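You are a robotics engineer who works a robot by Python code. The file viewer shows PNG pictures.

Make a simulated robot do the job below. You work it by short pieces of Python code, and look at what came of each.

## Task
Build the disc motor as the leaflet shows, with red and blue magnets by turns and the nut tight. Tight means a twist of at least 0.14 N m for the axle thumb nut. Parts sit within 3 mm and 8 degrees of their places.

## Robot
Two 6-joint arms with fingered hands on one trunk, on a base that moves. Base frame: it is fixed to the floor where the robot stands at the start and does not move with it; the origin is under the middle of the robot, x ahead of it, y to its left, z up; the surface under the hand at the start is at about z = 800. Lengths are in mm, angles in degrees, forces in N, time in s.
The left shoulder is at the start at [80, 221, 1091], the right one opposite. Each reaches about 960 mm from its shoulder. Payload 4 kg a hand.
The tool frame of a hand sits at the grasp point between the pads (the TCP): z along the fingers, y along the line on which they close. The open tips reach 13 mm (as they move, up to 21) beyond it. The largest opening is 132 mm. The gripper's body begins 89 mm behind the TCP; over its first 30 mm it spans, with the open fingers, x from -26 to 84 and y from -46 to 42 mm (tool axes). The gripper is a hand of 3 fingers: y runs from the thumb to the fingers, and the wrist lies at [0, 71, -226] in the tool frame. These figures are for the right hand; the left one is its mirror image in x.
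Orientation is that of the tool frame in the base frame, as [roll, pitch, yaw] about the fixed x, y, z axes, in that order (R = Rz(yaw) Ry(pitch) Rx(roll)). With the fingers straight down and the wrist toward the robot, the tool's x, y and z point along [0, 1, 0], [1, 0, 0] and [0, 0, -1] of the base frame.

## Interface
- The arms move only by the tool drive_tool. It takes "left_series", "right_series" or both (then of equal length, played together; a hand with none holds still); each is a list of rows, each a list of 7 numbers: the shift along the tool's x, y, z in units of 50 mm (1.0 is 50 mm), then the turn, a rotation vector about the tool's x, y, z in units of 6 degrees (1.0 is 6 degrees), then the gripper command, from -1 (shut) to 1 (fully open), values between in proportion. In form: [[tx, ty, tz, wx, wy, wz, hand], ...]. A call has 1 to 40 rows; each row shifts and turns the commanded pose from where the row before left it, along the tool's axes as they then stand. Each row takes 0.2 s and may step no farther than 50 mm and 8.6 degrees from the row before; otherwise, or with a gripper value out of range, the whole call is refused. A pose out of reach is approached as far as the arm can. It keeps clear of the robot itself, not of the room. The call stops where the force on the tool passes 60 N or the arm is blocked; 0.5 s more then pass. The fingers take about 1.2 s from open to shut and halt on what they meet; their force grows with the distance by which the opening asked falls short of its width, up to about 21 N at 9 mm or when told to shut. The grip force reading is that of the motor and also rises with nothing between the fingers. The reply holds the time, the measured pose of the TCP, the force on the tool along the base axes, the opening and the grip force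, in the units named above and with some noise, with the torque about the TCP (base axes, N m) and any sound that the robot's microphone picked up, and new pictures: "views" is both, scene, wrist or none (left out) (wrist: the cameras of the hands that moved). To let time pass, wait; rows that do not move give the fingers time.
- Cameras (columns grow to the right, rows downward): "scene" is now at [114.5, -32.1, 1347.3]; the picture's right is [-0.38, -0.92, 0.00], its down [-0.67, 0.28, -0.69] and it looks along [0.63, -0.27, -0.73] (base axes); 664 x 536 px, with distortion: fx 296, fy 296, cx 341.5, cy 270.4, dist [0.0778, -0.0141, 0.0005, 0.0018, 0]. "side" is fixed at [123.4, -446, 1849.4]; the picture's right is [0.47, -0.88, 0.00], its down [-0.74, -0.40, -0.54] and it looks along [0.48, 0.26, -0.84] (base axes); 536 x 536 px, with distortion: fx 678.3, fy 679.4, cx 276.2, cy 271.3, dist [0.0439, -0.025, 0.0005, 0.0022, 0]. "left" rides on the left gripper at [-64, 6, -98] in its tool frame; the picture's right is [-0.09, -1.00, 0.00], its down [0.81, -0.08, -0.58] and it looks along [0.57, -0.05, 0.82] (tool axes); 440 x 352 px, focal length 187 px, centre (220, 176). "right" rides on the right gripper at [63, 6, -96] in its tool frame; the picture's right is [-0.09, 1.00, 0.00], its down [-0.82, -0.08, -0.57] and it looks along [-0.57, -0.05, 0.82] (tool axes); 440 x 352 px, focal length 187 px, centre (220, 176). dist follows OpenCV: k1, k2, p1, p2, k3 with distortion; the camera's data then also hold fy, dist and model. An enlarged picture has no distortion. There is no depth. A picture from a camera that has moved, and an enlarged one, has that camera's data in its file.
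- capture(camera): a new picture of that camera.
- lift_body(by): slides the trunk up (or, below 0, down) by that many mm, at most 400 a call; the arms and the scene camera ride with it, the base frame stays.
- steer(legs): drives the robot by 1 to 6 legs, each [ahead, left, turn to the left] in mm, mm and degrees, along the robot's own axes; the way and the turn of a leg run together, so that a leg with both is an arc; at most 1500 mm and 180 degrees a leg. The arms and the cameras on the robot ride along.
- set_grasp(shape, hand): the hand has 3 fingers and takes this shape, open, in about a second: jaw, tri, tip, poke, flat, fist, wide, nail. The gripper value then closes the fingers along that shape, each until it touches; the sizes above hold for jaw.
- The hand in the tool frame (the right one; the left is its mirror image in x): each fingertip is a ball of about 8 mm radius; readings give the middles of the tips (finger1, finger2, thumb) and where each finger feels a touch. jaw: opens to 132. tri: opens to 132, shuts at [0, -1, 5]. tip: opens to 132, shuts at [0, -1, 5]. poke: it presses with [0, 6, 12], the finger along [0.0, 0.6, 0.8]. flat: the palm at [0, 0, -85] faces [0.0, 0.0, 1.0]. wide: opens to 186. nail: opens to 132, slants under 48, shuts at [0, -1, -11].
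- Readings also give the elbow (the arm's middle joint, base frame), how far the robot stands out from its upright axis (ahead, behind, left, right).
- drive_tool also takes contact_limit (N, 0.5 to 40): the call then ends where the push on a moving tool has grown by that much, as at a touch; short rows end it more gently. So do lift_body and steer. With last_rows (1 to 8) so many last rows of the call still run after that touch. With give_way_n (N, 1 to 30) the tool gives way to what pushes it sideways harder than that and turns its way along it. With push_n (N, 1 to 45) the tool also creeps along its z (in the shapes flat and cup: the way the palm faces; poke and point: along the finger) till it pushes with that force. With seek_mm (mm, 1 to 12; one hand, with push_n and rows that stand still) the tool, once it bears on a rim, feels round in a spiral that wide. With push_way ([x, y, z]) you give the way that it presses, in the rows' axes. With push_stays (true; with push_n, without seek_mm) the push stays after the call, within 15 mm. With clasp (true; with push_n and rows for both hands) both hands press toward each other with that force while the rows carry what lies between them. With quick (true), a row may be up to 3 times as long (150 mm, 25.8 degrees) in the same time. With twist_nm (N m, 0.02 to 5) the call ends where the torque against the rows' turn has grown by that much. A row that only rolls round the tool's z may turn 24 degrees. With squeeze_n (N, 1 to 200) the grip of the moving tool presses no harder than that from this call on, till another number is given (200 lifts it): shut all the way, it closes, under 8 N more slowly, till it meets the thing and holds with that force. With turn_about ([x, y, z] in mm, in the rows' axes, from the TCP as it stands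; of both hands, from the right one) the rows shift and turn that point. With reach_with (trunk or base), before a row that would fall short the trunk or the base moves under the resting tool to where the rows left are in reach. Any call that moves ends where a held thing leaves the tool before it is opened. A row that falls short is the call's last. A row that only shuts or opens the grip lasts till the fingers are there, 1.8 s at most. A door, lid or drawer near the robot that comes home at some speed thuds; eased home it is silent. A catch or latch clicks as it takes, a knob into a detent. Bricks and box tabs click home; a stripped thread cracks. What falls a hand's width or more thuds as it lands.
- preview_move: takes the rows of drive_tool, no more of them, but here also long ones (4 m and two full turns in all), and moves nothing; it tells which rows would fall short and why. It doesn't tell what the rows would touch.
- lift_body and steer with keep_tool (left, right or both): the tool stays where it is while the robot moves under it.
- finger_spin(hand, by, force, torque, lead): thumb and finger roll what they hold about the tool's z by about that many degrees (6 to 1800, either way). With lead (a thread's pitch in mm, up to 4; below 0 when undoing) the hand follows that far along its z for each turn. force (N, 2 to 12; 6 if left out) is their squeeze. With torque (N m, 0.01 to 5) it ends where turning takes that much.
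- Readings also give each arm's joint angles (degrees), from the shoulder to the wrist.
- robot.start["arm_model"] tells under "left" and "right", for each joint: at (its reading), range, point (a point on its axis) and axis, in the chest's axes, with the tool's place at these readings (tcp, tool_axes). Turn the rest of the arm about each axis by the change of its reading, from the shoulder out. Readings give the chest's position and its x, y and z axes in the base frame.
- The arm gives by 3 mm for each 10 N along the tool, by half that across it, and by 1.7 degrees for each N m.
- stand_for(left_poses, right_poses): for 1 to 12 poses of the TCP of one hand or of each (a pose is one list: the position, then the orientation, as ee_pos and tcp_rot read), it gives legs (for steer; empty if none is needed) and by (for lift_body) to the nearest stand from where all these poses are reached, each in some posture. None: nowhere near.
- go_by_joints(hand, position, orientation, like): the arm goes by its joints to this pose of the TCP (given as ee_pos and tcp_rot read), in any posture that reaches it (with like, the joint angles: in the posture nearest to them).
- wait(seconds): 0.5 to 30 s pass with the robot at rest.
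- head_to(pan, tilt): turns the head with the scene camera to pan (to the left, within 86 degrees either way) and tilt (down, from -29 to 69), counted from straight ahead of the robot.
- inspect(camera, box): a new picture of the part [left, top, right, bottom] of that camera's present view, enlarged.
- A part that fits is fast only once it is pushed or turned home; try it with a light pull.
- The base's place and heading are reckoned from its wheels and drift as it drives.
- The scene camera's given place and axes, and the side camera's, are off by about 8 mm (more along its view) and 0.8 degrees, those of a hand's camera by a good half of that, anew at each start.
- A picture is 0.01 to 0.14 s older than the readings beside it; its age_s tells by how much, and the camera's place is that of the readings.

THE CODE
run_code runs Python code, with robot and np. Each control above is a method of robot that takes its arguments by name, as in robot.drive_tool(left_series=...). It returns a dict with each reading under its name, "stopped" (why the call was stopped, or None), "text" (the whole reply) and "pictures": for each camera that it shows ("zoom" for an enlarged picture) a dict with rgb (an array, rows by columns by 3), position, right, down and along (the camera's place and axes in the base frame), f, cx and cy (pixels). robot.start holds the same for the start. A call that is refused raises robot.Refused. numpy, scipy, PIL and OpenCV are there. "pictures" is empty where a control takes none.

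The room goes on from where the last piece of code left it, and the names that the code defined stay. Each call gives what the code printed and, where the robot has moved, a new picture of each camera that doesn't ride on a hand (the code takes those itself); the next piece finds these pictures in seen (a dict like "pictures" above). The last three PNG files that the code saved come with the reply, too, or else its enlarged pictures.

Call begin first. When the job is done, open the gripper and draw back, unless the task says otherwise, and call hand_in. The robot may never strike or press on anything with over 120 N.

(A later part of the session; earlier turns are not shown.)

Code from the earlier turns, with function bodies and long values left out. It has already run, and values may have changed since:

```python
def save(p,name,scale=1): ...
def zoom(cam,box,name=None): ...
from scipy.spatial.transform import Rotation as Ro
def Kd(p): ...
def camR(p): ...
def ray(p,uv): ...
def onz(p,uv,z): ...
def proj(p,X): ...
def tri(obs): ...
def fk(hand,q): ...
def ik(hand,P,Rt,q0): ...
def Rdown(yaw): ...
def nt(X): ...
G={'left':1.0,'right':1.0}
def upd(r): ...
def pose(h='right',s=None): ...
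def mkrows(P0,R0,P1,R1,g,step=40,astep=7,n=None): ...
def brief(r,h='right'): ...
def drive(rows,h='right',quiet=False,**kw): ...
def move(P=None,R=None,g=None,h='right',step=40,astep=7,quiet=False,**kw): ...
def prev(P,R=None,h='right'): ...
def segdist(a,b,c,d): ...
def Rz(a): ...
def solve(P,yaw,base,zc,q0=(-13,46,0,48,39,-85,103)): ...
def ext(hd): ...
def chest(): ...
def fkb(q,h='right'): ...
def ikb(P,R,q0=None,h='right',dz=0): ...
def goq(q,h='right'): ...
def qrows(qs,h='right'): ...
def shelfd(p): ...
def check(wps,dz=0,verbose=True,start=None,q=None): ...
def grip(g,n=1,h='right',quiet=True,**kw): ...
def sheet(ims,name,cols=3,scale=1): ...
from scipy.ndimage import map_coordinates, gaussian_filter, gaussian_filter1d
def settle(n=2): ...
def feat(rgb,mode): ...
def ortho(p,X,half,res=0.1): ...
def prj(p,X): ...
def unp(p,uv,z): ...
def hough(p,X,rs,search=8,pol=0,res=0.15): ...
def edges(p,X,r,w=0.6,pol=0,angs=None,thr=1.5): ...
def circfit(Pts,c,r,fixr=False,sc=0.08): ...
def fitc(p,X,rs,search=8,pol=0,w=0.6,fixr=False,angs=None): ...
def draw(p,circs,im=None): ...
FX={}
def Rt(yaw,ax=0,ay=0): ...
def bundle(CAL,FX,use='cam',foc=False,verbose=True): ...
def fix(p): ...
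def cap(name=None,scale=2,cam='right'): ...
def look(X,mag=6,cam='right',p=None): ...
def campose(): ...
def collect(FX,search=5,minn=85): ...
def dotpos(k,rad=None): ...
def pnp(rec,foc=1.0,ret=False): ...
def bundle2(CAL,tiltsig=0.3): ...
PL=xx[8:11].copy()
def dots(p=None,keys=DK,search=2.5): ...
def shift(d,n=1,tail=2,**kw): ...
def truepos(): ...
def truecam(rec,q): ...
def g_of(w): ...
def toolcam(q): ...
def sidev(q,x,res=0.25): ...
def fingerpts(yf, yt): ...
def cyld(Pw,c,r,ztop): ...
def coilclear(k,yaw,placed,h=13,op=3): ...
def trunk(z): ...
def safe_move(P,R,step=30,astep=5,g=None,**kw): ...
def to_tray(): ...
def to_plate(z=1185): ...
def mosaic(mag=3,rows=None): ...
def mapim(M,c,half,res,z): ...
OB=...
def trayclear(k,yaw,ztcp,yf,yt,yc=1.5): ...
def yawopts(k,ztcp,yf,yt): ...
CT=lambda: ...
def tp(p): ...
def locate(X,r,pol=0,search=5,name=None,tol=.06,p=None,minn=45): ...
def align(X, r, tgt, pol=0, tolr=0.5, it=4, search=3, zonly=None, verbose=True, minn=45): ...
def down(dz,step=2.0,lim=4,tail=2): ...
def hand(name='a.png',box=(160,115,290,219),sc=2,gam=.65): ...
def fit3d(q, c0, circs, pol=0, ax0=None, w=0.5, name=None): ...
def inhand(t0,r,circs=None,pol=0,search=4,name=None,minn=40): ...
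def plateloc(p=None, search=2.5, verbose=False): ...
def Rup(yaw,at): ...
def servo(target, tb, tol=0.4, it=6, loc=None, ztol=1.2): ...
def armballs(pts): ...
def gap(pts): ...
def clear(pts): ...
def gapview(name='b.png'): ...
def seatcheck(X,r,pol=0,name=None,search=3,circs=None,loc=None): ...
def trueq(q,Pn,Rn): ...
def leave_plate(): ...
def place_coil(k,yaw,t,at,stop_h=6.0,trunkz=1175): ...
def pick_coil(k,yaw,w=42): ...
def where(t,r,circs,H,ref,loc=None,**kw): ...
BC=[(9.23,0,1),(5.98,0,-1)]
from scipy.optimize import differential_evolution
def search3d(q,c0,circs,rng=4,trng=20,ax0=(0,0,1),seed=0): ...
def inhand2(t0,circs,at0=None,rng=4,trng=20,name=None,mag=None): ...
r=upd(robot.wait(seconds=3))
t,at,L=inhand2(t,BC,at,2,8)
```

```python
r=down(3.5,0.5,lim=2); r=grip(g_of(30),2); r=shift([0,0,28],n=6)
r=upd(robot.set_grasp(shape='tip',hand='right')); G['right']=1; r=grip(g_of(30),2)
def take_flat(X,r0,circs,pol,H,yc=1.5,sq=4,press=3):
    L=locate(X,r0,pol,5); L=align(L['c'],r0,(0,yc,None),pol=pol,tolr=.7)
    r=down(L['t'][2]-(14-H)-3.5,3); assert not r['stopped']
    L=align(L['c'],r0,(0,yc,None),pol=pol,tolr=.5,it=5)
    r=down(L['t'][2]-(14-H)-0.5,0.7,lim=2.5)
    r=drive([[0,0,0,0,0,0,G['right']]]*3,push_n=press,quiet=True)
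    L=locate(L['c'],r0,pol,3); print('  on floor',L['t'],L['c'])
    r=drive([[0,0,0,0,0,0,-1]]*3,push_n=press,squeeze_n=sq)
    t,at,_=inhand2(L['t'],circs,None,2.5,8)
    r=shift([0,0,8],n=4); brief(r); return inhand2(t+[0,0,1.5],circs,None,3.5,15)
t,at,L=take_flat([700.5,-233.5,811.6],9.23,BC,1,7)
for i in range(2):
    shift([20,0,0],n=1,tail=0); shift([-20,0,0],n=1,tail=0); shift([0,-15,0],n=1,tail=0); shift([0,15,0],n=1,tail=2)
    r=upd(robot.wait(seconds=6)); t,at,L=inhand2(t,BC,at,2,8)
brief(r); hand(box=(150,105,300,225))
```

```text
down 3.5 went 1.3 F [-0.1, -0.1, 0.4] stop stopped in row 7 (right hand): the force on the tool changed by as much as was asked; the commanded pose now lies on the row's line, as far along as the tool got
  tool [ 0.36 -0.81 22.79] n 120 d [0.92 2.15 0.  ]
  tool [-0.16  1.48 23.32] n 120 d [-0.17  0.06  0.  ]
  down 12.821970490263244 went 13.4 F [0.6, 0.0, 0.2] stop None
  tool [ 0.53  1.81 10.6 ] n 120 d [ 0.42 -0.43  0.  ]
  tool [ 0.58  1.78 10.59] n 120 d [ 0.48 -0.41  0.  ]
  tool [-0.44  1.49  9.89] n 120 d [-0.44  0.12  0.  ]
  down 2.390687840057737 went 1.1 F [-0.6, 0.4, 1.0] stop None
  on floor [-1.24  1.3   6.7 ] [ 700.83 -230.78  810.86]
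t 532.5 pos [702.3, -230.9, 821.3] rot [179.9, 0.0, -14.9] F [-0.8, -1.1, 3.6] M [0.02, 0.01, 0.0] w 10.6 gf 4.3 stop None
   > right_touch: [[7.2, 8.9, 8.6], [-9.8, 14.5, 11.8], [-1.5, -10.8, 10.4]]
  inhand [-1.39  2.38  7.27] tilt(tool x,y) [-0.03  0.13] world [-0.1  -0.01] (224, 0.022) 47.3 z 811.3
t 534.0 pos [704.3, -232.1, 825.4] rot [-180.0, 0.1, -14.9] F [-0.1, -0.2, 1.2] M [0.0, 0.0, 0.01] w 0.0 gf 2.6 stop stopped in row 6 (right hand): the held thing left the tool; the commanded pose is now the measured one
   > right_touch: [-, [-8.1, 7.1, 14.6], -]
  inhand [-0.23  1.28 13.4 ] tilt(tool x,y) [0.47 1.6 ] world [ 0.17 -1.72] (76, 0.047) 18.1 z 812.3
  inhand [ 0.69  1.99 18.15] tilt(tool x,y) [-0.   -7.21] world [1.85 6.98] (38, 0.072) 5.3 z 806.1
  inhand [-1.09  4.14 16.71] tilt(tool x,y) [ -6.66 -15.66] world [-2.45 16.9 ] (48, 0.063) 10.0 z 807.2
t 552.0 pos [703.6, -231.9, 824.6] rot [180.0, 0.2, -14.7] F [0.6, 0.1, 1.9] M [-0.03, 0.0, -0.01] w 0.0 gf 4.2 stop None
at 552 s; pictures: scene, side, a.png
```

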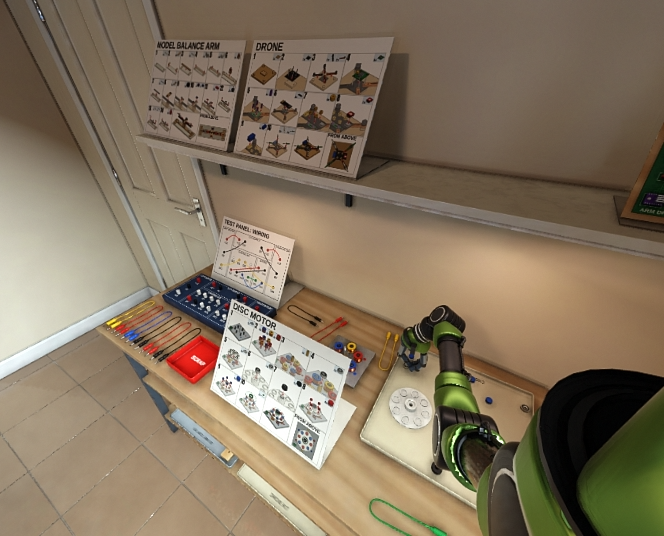

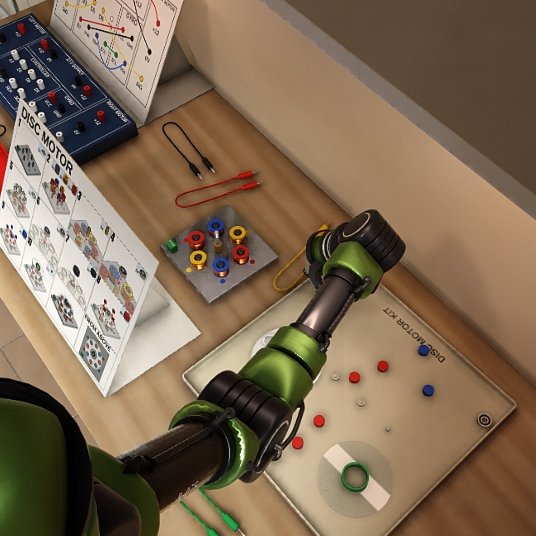

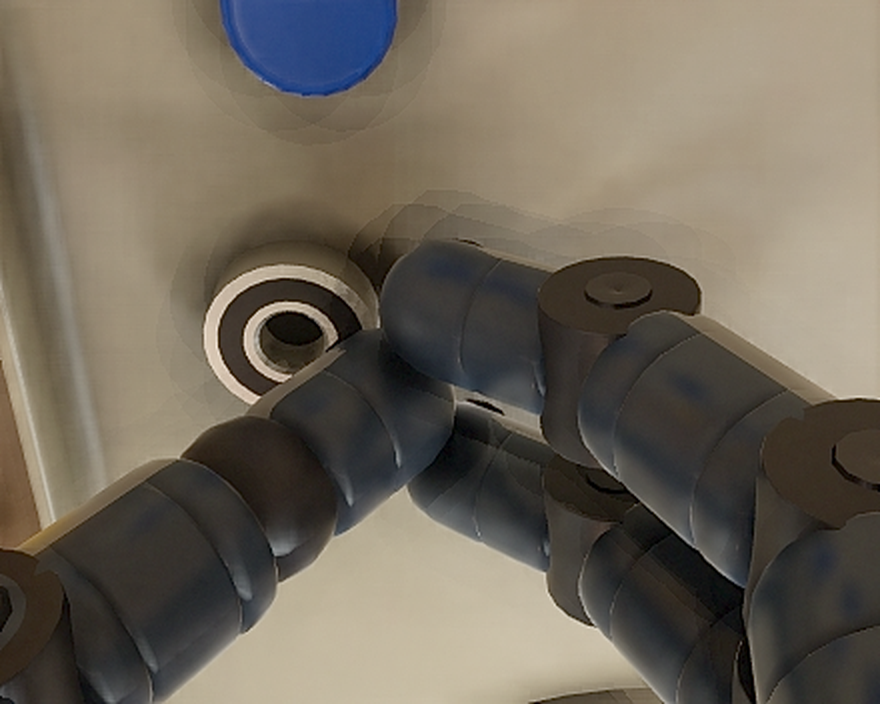

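```python
r=shift([0,0,22],n=5); r=grip(g_of(34),2)
r=upd(robot.set_grasp(shape='nail',hand='right')); G['right']=1; r=grip(g_of(30),2)
L=locate([704,-217,811.6],9.23,1,9); print(L['c'],L['t'],L['n'])
OB['bear1'][:2]=L['c'][:2]
for yaw in (-45,-30,-15,0,15): print(yaw,trayclear('bear1',yaw,819,25,26))
hand(box=(130,95,300,231))
```

```text
[ 710.91 -217.51  811.74] [  4.41 -15.63  34.34] 120
-45 -2.4514430901195094
-30 -4.397943283969715
-15 -4.604447964234123
0 -3.1723194811372872
15 -0.9089842450783472
at 558 s; pictures: scene, side, a.png
```

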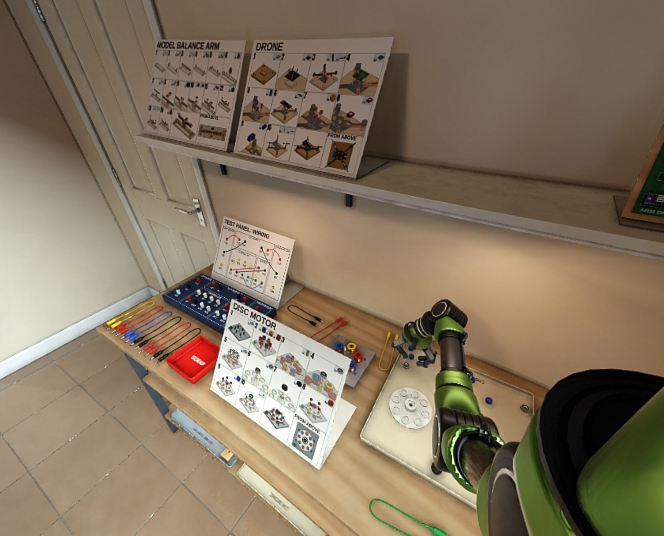

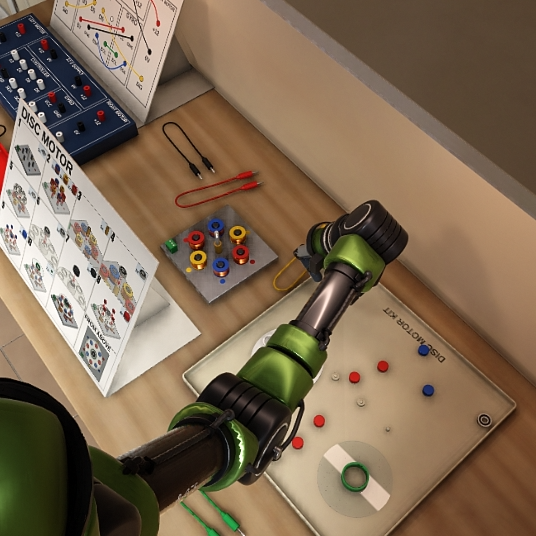

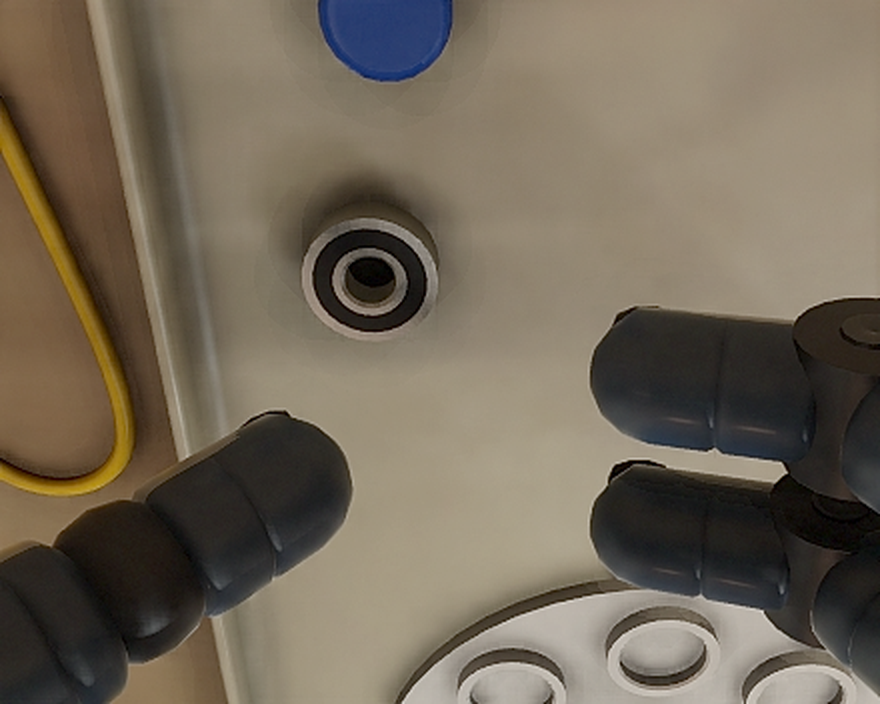

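```python
def take_nail(X,r0,circs,pol,ztop=-5.5,yc=0.3,sq=5,lift=8):
    L=locate(X,r0,pol,5); L=align(L['c'],r0,(0,yc,None),pol=pol,tolr=.7)
    r=down(L['t'][2]-ztop-3,2.5,lim=3); assert not r['stopped']
    L=align(L['c'],r0,(0,yc,ztop),pol=pol,tolr=.45,it=7)
    r=drive([[0,0,0,0,0,0,-1]]+[[0,0,0,0,0,0,-1]]*2,squeeze_n=sq); print(r['right_fingertips'])
    t,at,_=inhand2(L['t'],circs,None,2.5,10)
    r=shift([0,0,lift],n=4); brief(r); return inhand2(t,circs,at,3.5,15)
grip(g_of(26),2)
safe_move([710.9,-217.5,838],Rt(20),step=8,astep=4); settle()
t,at,L=take_nail([710.9,-217.5,811.7],9.23,BC,1)
hand(box=(150,115,300,235))
```

```text
tool [ 0.31  1.33 28.24] n 120 d [ 0.6  -0.81  0.  ]
  tool [-0.21 -0.57 27.28] n 120 d [-0.52  0.74  0.  ]
  tool [-0.61  0.72 27.55] n 120 d [-0.46 -0.57  0.  ]
  tool [ 0.45  0.2  27.8 ] n 120 d [0.39 0.25 0.  ]
  down 30.29951801728548 went 29.2 F [-0.1, -0.3, -1.0] stop None
  tool [-0.08 -0.08 -1.82] n 120 d [-0.21  0.34 -3.68]
  tool [-0.28  0.02 -6.06] n 120 d [-0.36  0.17  0.56]
t 569.6 pos [711.6, -216.6, 806.6] rot [-179.9, 0.0, 19.9] F [0.5, -0.1, 2.8] M [-0.02, -0.03, 0.0] w 10.6 gf 4.6 stop None
   > right_touch: [[7.1, 7.2, -2.4], [-6.0, 9.3, -3.1], [-0.5, -11.8, -3.9]]
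[[11.4, 12.4, -10.8], [-11.9, 14.4, -10.9], [-0.2, -12.8, -13.3]]
  inhand [-0.2  -0.09 -6.11] tilt(tool x,y) [-0.9  -1.21] world [-1.25  0.8 ] (185, 0.035) 40.9 z 812.8
t 570.9 pos [708.6, -216.1, 812.5] rot [180.0, 0.1, 19.9] F [-0.8, -0.7, 0.6] M [0.01, 0.0, -0.04] w 10.5 gf 4.8 stop None
   > right_touch: [[7.6, 7.2, -3.0], [-7.0, 8.7, -2.9], [-1.5, -11.2, -3.3]]
  inhand [-0.45 -0.29 -5.73] tilt(tool x,y) [-1.89 -2.17] world [-2.5   1.37] (184, 0.03) 40.9 z 818.7
at 571 s; pictures: scene, side, a.png
```

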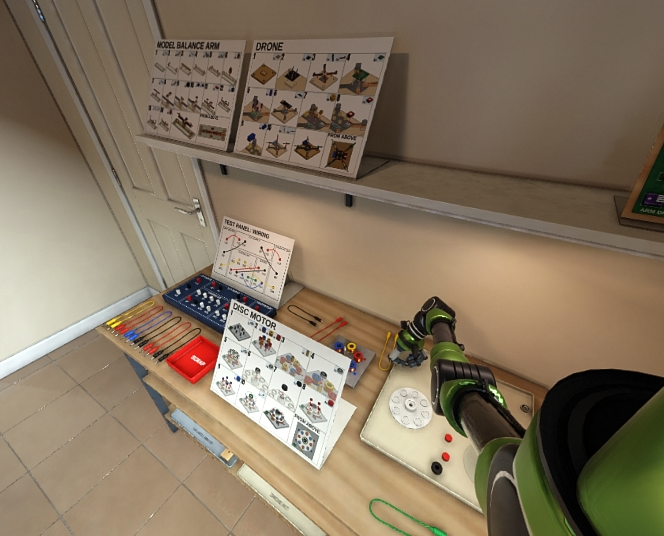

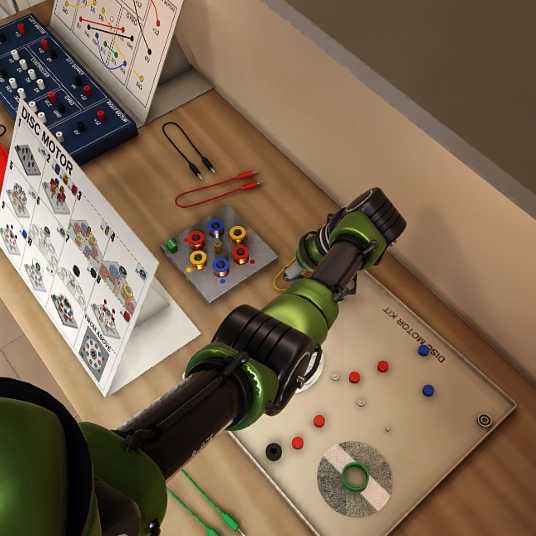

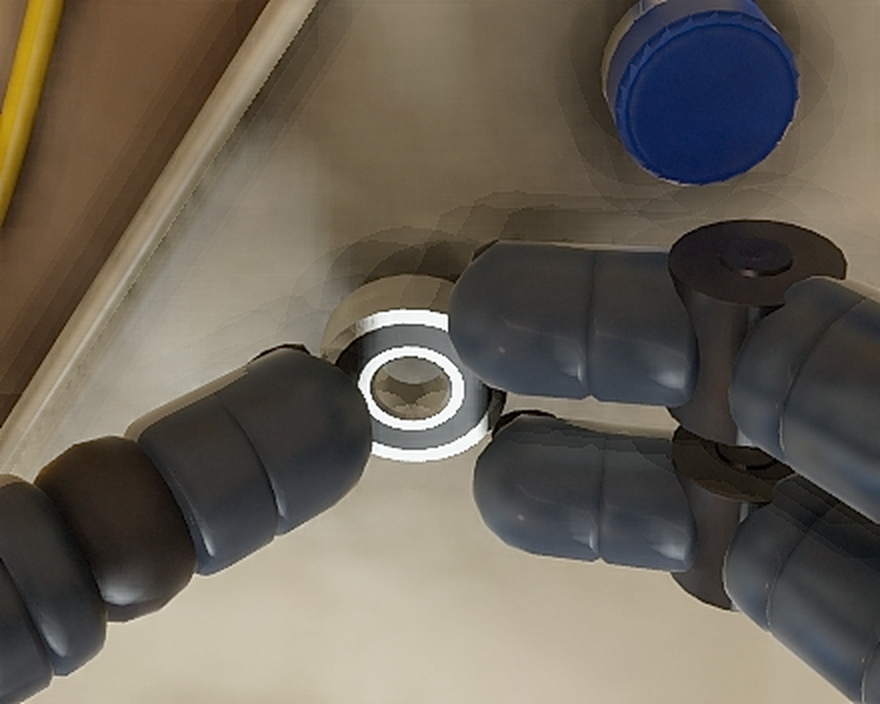

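```python
for i in range(3):
    r=shift([-8,-5,0],n=2,tail=1); assert not r['stopped']
    r=upd(robot.wait(seconds=6)); t,at,L=inhand2(t,BC,at,2,8)
brief(r); hand(box=(150,115,300,235))
```

```text
inhand [-0.35 -0.33 -5.51] tilt(tool x,y) [-0.35 -3.01] world [-1.32  2.69] (180, 0.024) 40.7 z 818.4
  inhand [-0.24 -0.09 -5.81] tilt(tool x,y) [ 2.65 -2.62] world [1.71 3.29] (183, 0.021) 41.9 z 818.8
  inhand [-0.29  0.1  -5.6 ] tilt(tool x,y) [ 1.72 -2.71] world [0.73 3.16] (186, 0.024) 41.8 z 819.3
t 591.6 pos [686.6, -231.4, 813.0] rot [180.0, 0.0, 19.9] F [0.8, 0.4, 1.0] M [0.01, -0.02, 0.03] w 10.1 gf 4.8 stop None
   > right_touch: [[6.9, 8.3, -2.6], [-7.0, 9.0, -3.0], [-1.8, -10.4, -3.5]]
at 592 s; pictures: scene, side, a.png
```

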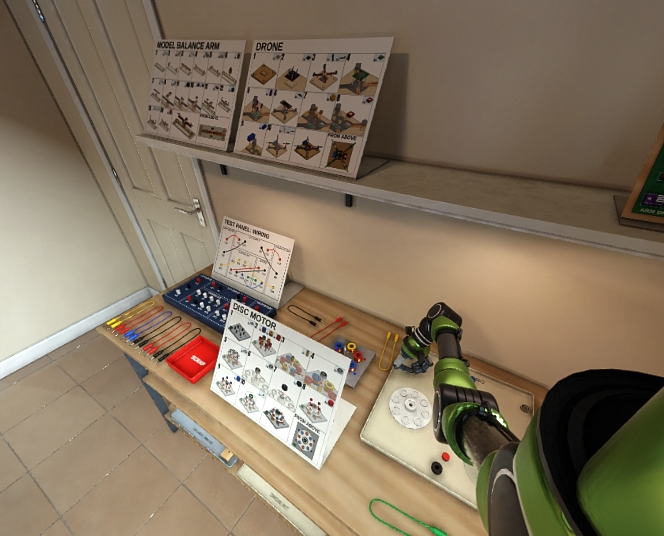

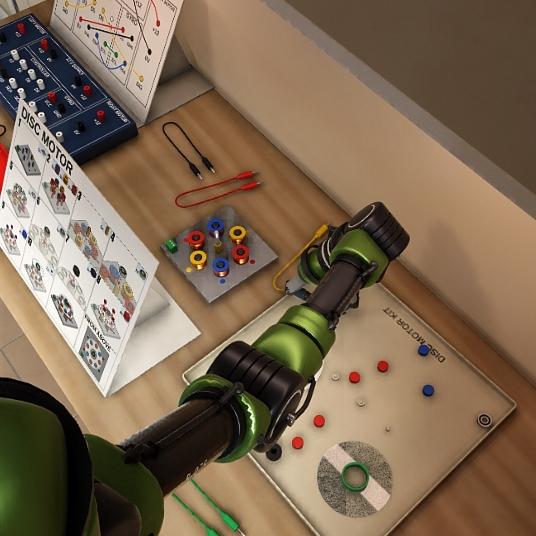

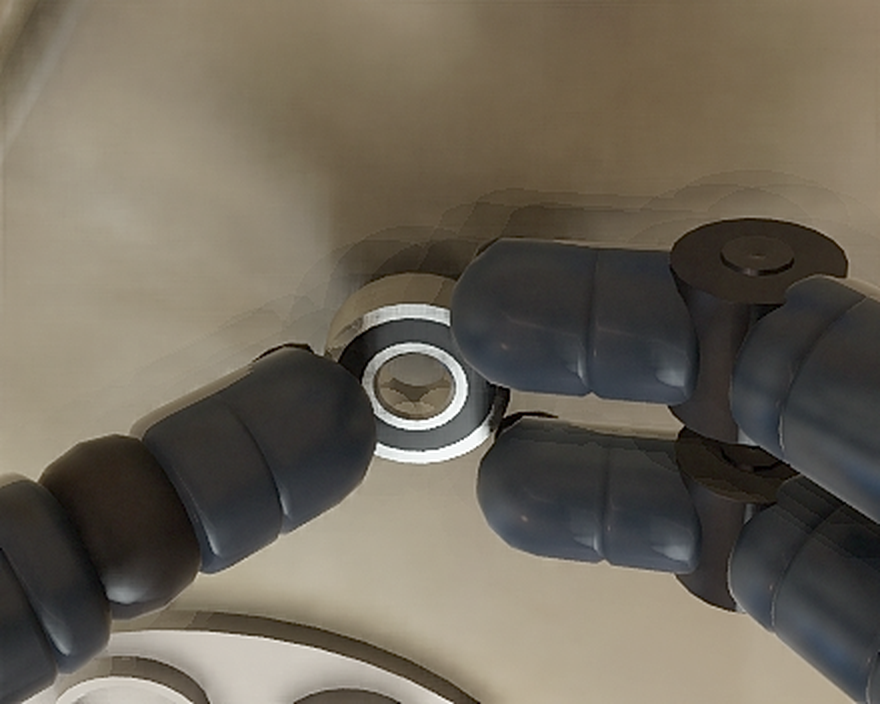

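```python
OB.pop('bear1',None)
def to_plate_low(z=1210,hz=865):
    P,R=pose()
    if P[2]<hz-5: safe_move([P[0],P[1],hz],R,step=8)
    safe_move([690,-150,hz],Rt(-20),step=12,astep=3); trunk(z)
to_plate_low(); t,at,L=inhand2(t,BC,at,2,8); tb=t-at*7
T=PL+[0,0,59]; R=Rup(-15,at)
safe_move([695,-110,890],R,step=10,astep=3)
safe_move(T+[0,0,15]-R@tb,R,step=10,astep=3); settle()
t,at,L=inhand2(t,BC,at,2,8); tb=t-at*7; R=Rup(-15,at)
safe_move(T+[0,0,7]-R@tb,R,step=4,astep=2); settle()
t,at,L=inhand2(t,BC,at,2,8); tb=t-at*7
d,P,Rn=servo(T+[0,0,2.5],tb,tol=.35,it=8); t,at,L=inhand2(t,BC,at,2,8); print(T-(P+Rn@(t-at*7))); hand(box=(150,105,300,225))
```

```text
inhand [-0.39  0.15 -5.44] tilt(tool x,y) [ 1.72 -2.63] world [2.55 2.11] (188, 0.027) 41.3 z 870.9
  inhand [-0.41  0.17 -5.39] tilt(tool x,y) [ 1.78 -2.63] world [0.01 0.03] (185, 0.025) 41.2 z 893.6
  inhand [-0.43  0.17 -5.37] tilt(tool x,y) [ 1.77 -2.68] world [0.12 0.09] (186, 0.027) 41.2 z 886.6
  err [-0.11  0.48 -4.47] ['Yf', 'Bl', 'Rr']
  err [-0.55 -0.36 -0.1 ] ['Bl', 'Rr']
  err [ 0.39 -0.83 -0.22] ['Yf', 'Bl', 'Rr']
  err [-0.16 -0.44  0.37] ['Yf', 'Bl', 'Rr']
  err [-0.08  0.71 -0.13] ['Yf', 'Bl', 'Rr']
  err [-0.56  0.11  0.82] ['Bl', 'Rr']
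  err [0.59 0.47 0.08] ['Yf', 'Bl', 'Rr']
  err [ 0.23 -0.4  -0.01] ['Bl', 'Rr']
  inhand [-0.4   0.17 -5.42] tilt(tool x,y) [ 1.72 -2.65] world [0.06 0.06] (184, 0.024) 41.1 z 882.9
[ 0.19 -0.39 -2.56]
at 611 s; pictures: scene, side, a.png
```

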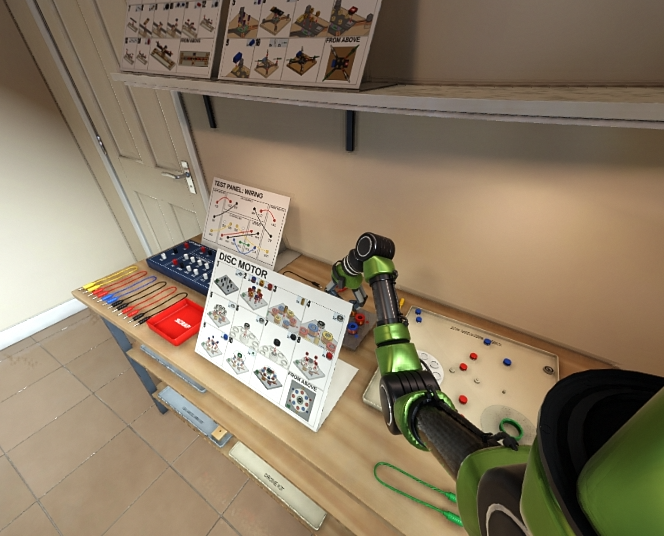

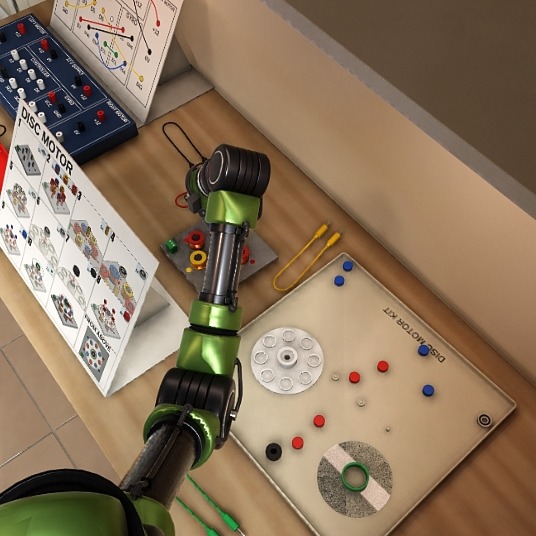

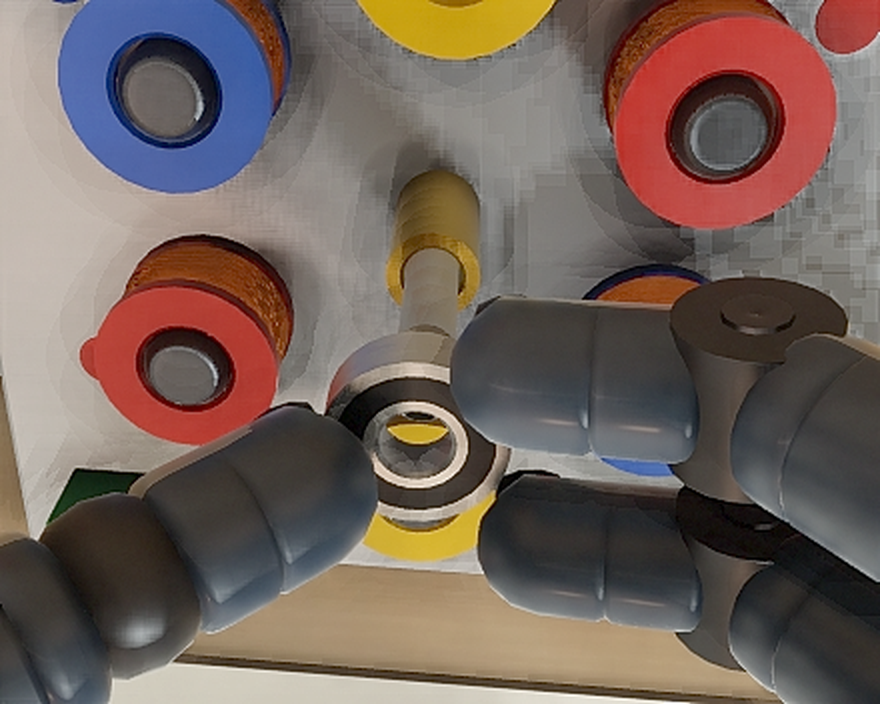

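```python
def where2(t,at,circs,H,ref,loc=None,rng=2.5,trng=10):
    P,Rn,_=(loc or plateloc)(); t,at,L=inhand2(t,circs,at,rng,trng); e=P+Rn@(t-at*H)-ref; print('  bottom rel',e,'top rel',P+Rn@t-ref); return t,at,e
r=down(11,0.6,lim=2.2); t,at,e=where2(t,at,BC,7,PL); brief(r); hand(box=(150,105,300,225))
```

```text
down 11 went 8.4 F [0.2, 0.1, -0.6] stop stopped in row 17 (right hand): the force on the tool changed by as much as was asked; the commanded pose now lies on the row's line, as far along as the tool got
  inhand [-0.38  0.26 -5.43] tilt(tool x,y) [ 1.62 -2.45] world [-0.11 -0.09] (186, 0.024) 41.4 z 875.0
  bottom rel [ 0.44 -0.25 53.32] top rel [ 0.42 -0.26 60.32]
t 614.5 pos [704.7, -9.3, 868.6] rot [-177.4, -1.7, -15.1] F [0.2, 0.1, -0.6] M [-0.03, 0.01, -0.02] w 10.0 gf 5.2 stop stopped in row 17 (right hand): the force on the tool changed by as much as was asked; the commanded pose now lies on the row's line, as far along as the tool got
   > right_touch: [[7.6, 8.0, -1.4], [-6.7, 9.0, -3.4], [-2.9, -9.7, -3.5]]
at 614 s; pictures: scene, side, a.png
```

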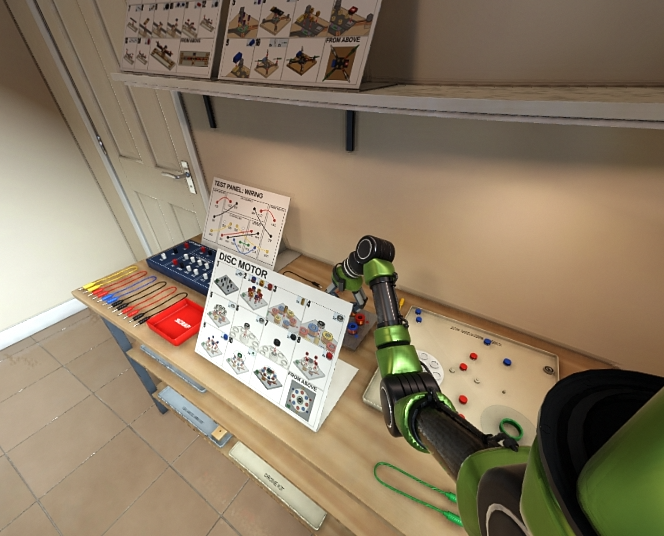

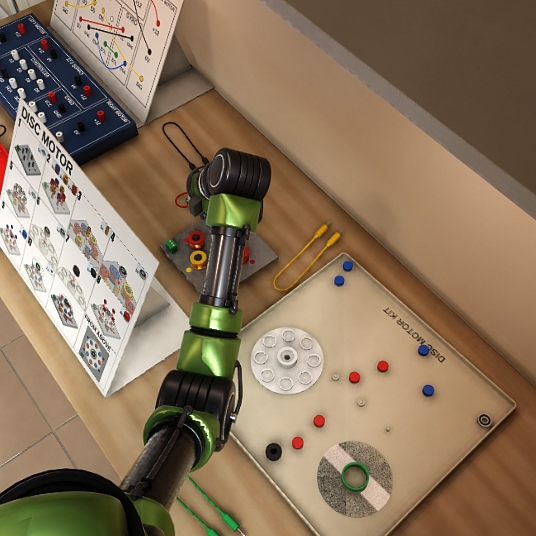

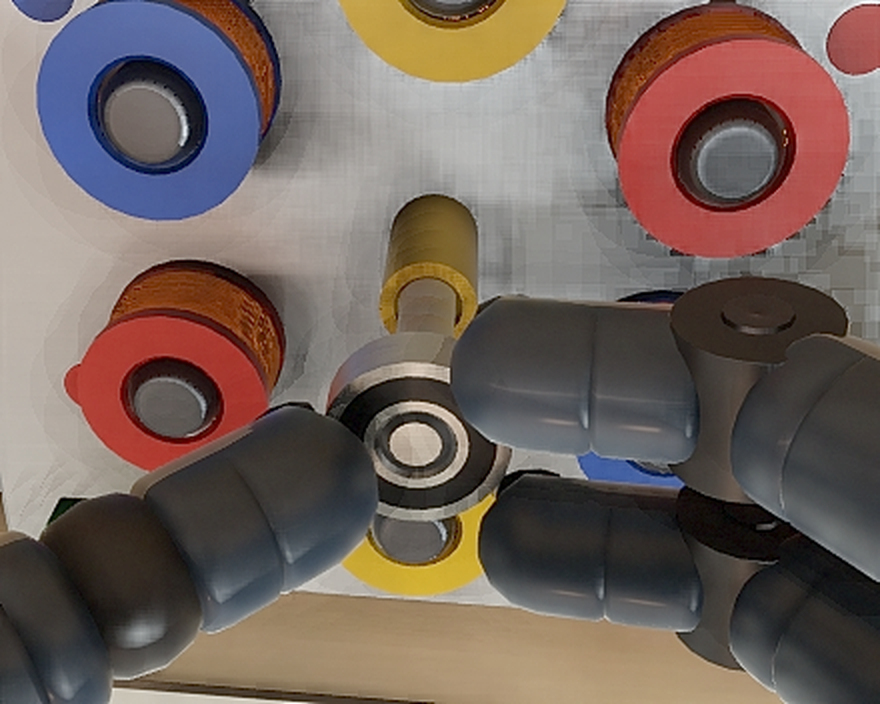

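```python
r=down(26.5,1.0,lim=3.5); brief(r)
BC2=[(9.23,0,1),(10.94,0,0)]
try: t,at,e=where2(t,at,BC,7,PL)
except Exception as ex: print(ex)
hand(box=(150,105,300,225))
```

```text
down 26.5 went 6.8 F [-1.0, -0.3, -1.0] stop stopped in row 9 (right hand): the force on the tool changed by as much as was asked; the commanded pose now lies on the row's line, as far along as the tool got
t 616.9 pos [704.6, -8.6, 861.8] rot [-177.4, -1.7, -15.1] F [-1.0, -0.3, -1.0] M [0.03, 0.0, -0.02] w 9.4 gf 5.2 stop stopped in row 9 (right hand): the force on the tool changed by as much as was asked; the commanded pose now lies on the row's line, as far along as the tool got
   > right_touch: [[6.5, 7.7, -3.4], [-6.8, 10.0, -3.5], [-2.6, -10.2, -3.2]]
  inhand [-0.65  0.74 -5.2 ] tilt(tool x,y) [ 2.17 -2.25] world [ 0.36 -0.42] (166, 0.036) 36.0 z 866.6
  bottom rel [ 0.45  0.07 46.18] top rel [ 0.49  0.02 53.18]
at 617 s; pictures: scene, side, a.png
```

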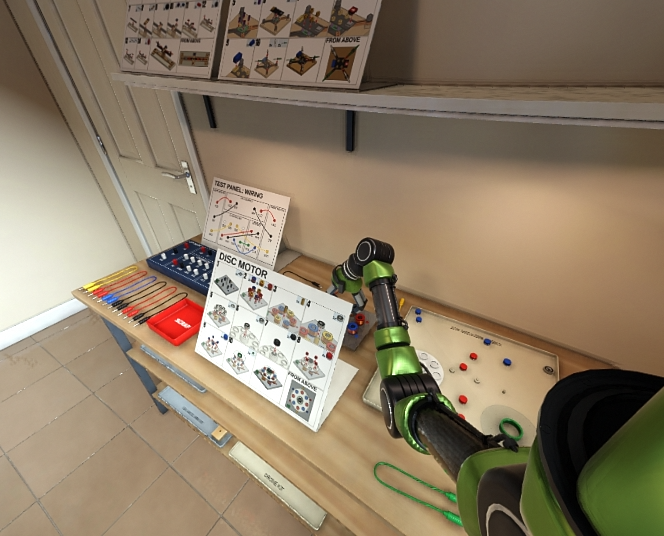

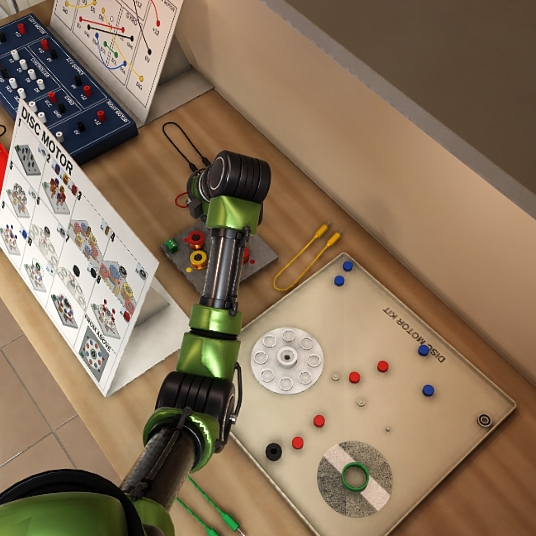

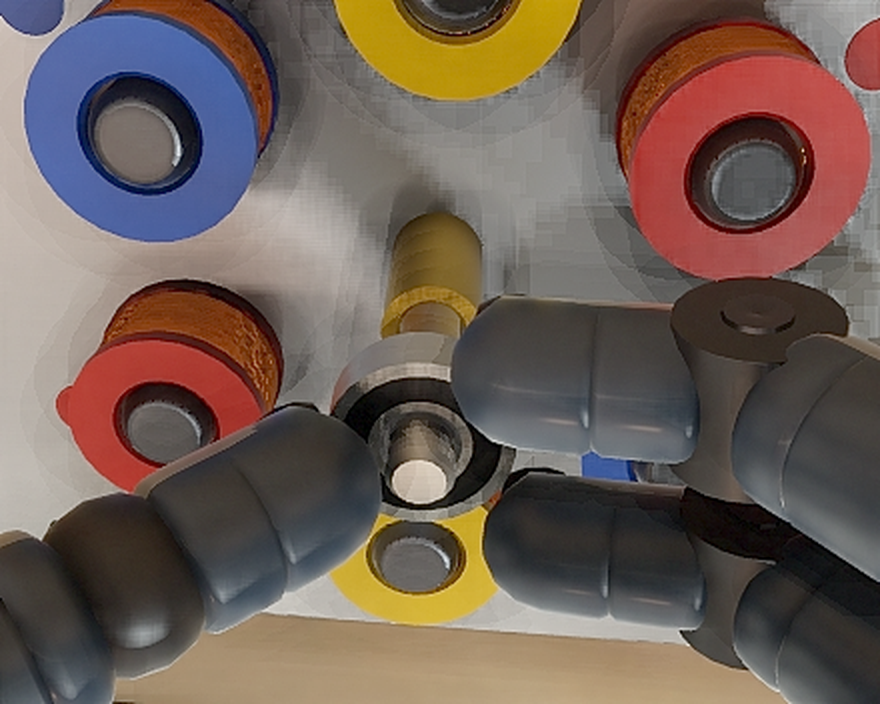

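```python
r=shift([-0.5,0,0]); t,at,e=where2(t,at,BC,7,PL)
r=down(e[2]-25.4-1.0,1.0,lim=4); brief(r)
try: t,at,e=where2(t,at,BC,7,PL)
except Exception as ex: print(ex)
hand(box=(150,105,300,225))
```

```text
inhand [-0.74  0.68 -5.08] tilt(tool x,y) [ 2.06 -2.36] world [ 0.24 -0.31] (162, 0.031) 36.3 z 867.0
  bottom rel [ 0.3   0.   46.62] top rel [ 0.33 -0.03 53.62]
  down 20.216989467990267 went 19.4 F [-1.5, -2.3, 1.7] stop None
t 622.3 pos [703.7, -8.7, 842.9] rot [-177.5, -1.5, -15.1] F [-1.5, -2.3, 1.7] M [-0.03, 0.02, -0.03] w 9.4 gf 5.4 stop None
   > right_touch: [[7.0, 8.0, -3.5], [-7.2, 10.1, -2.6], [-2.4, -10.9, -3.3]]
  inhand [-0.65  0.94 -5.28] tilt(tool x,y) [ 1.98 -2.29] world [ 0.25 -0.32] (147, 0.033) 35.1 z 847.4
  bottom rel [ 0.28  0.3  26.6 ] top rel [ 0.31  0.27 33.6 ]
at 622 s; pictures: scene, side, a.png
```

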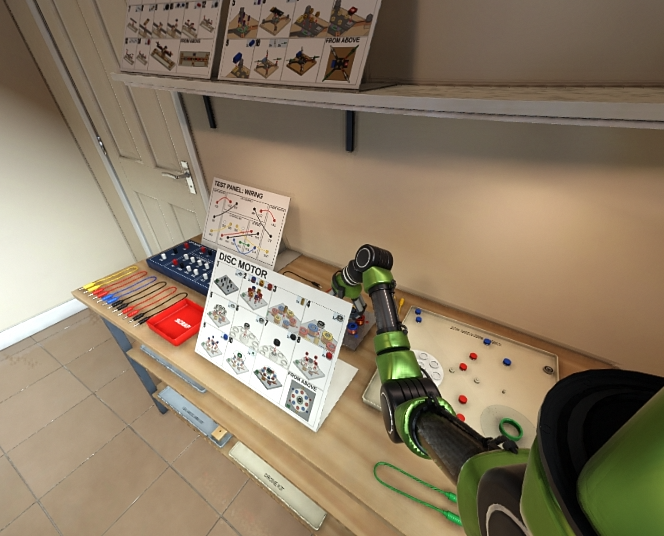

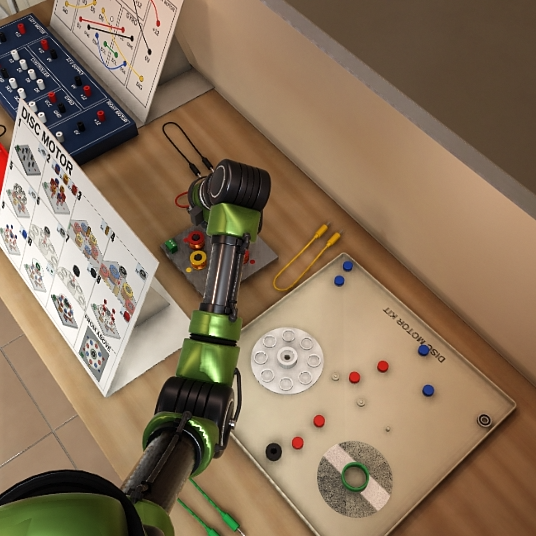

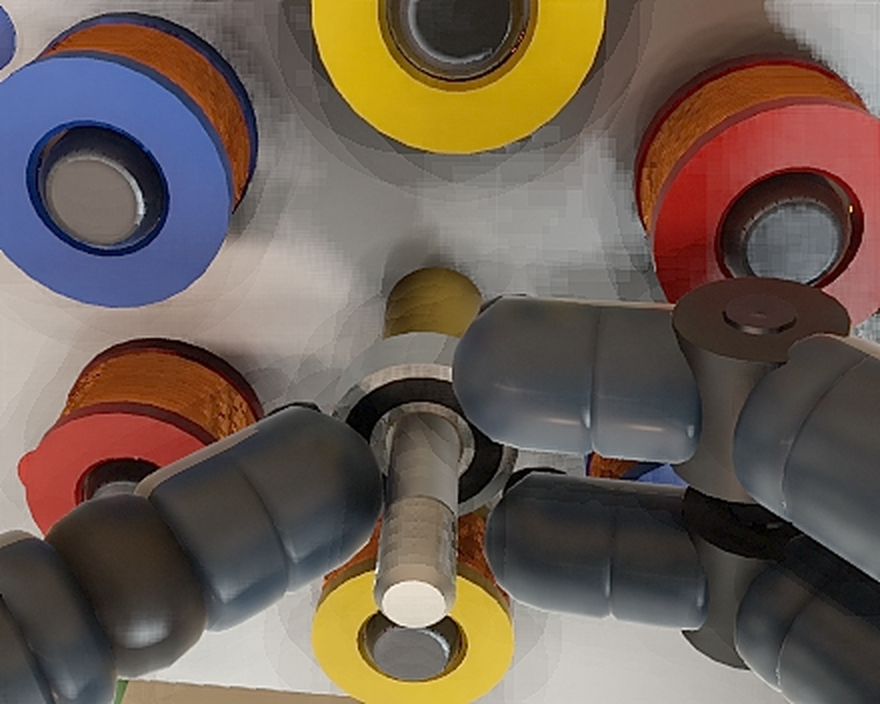

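```python
r=grip(g_of(26),2); r=shift([0,0,20],n=6); 
seatcheck(PL+[0,0,32.3],9.23,pol=1,circs=BC,name='a.png')
r=shift([0,0,40],n=8)
r=upd(robot.set_grasp(shape='tip',hand='right')); G['right']=1; r=grip(g_of(46),2)
leave_plate(); to_tray()
X=FX['rotor'][0].copy(); yawopts('rotor',824,31,32)
safe_move(X+[0,0,60],Rt(-30)); settle()
L=locate(X,16.89,search=4); print(L['c'],L['t'],L['n'],L['rms']); RQ=[look(X-[0,0,10],2.6)]
save(RQ[0],'b.png',2.5)
```

```text
seat: flat [ 0.21  0.28 -0.08] 3d [ 0.21  0.28 -0.08] tilt [0.06 0.02] (208, 0.029) ['Yf', 'Bl', 'Rr']
rotor [(-70, 56.1, 229), (-60, 50.8, 221), (-50, 46.6, 216), (-40, 42.1, 214), (-30, 36.4, 214), (-20, 32.0, 215), (-10, 29.8, 214), (0, 30.2, 215)]
[ 566.41 -226.02  822.91] [ 0.14  0.69 62.26] 120 0.036928446679128216
at 638 s; pictures: scene, side, a.png, b.png
```

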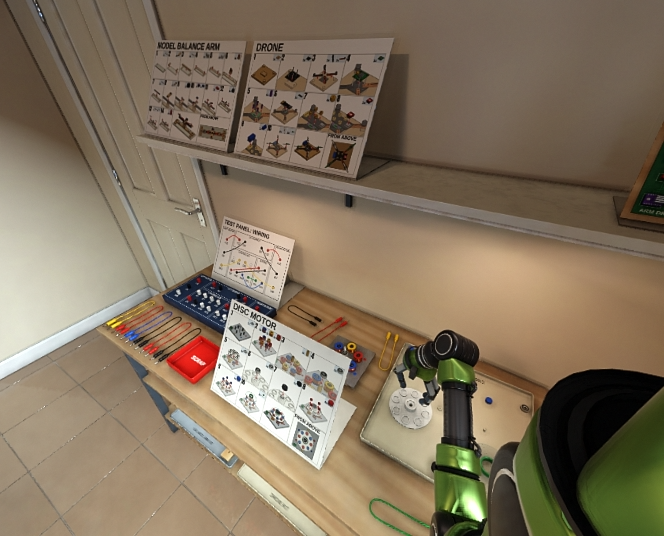

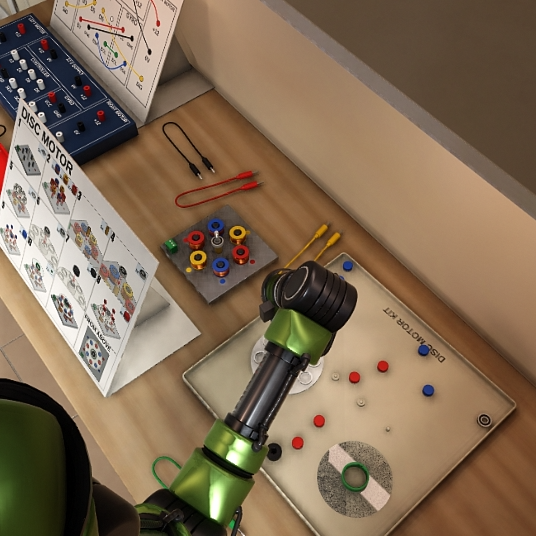

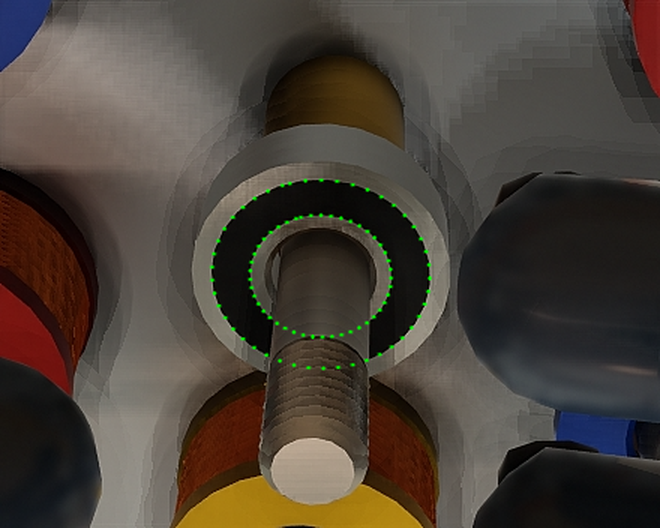

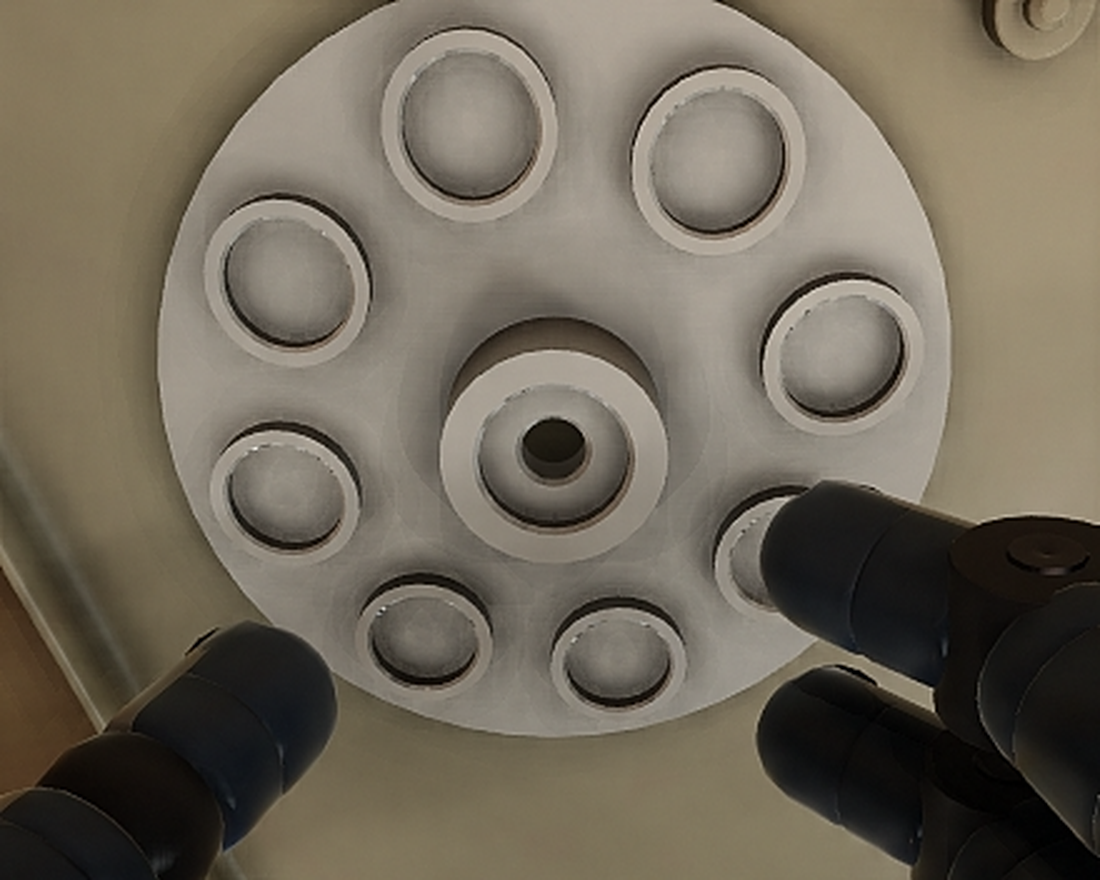

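```python
def coax(q,C,r0,h0,pol=0,angs=None,search=1.5,dr=.8):
    f=fitc(q,C+[0,0,h0],np.arange(r0-dr,r0+dr+.01,.2),search,pol,angs=angs)
    if not f: return None
    o=q['position']; d=f['c']-o; s=((C-o)[:2]@d[:2])/(d[:2]@d[:2]); X=o+d*s
    return dict(h=round(float(X[2]-C[2]),2),r=round(float(f['r']*s),2),off=(X-C)[:2].round(2),n=f['n'])
p=cap(); L=locate(X,16.92,search=3,p=p); C0_=L['c']; q=look(C0_-[0,0,3],6,p=p); q2=look(C0_-[0,0,12],2.3,p=p)
print('recess rim',coax(q,C0_,12,0,dr=.4,search=.5)); print('recess below chamfer',coax(q,C0_,11.4,-.6,dr=.2,search=.5)); print('bore rim',coax(q,C0_,5.8,-4)); print('disc',coax(q2,C0_,61,-14,search=3,dr=2))
cs=[]
for uv in [(468,124),(718,160),(843,355),(618,660),(425,637),(285,493),(287,281)]:
    Xp=unp(RQ[0],np.array([uv])/2.5-.5,C0_[2]-11)[0]; qq=look(Xp,6,p=p); f=fitc(qq,Xp,np.arange(11,13,.2),2); g=fitc(qq,f['c'],np.arange(9.4,10.4,.1),.3); cs.append(f['c']); print(f['c'],round(f['r'],2),f['n'],g['c']-f['c'],round(g['r'],2),g['n'])
cc,rr,e=circfit(np.array(cs),C0_,45); o=p['position']; d=np.r_[cc[:2],C0_[2]-11]-o; s=((C0_-o)[:2]@d[:2])/(d[:2]@d[:2]); print('ring h',(o+d*s)-C0_,'R',rr*s,'scale',s,e)
sheet([(255*(a['rgb']/255.)**1.2).astype(np.uint8) for a in (q,qq)],'a.png',2,1.5)
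```

```text
recess rim {'h': 0.69, 'r': 11.74, 'off': array([0.  , 0.01]), 'n': 81}
recess below chamfer {'h': -0.82, 'r': 11.24, 'off': array([-0.  , -0.01]), 'n': 120}
bore rim {'h': -4.76, 'r': 4.96, 'off': array([-0.01, -0.01]), 'n': 119}
disc {'h': -15.04, 'r': 61.89, 'off': array([0.02, 0.02]), 'n': 101}
[ 608.41 -241.73  811.62] 11.95 120 [ 0.06 -0.1   0.  ] 9.21 120
[ 584.9  -266.89  811.62] 11.95 120 [ 0.14 -0.01  0.  ] 9.21 120
[ 550.51 -268.04  811.62] 11.95 120 [-0.23  0.08  0.  ] 9.65 83
[ 524.22 -210.17  811.62] 11.95 115 [ 0.36 -0.21  0.  ] 9.22 105
[ 547.7  -185.02  811.62] 11.94 117 [-0.12  0.14  0.  ] 9.73 88
[ 582.1  -183.84  811.62] 11.95 120 [ 0.15 -0.3   0.  ] 9.22 106
[ 607.24 -207.34  811.62] 11.95 120 [ 0.06 -0.2   0.  ] 9.21 119
ring h [  0.     0.01 -11.04] R 44.971087827616564 scale 1.0002004134056544 [-0.    0.    0.   -0.   -0.    0.01 -0.  ]
at 638 s; pictures: a.png
```

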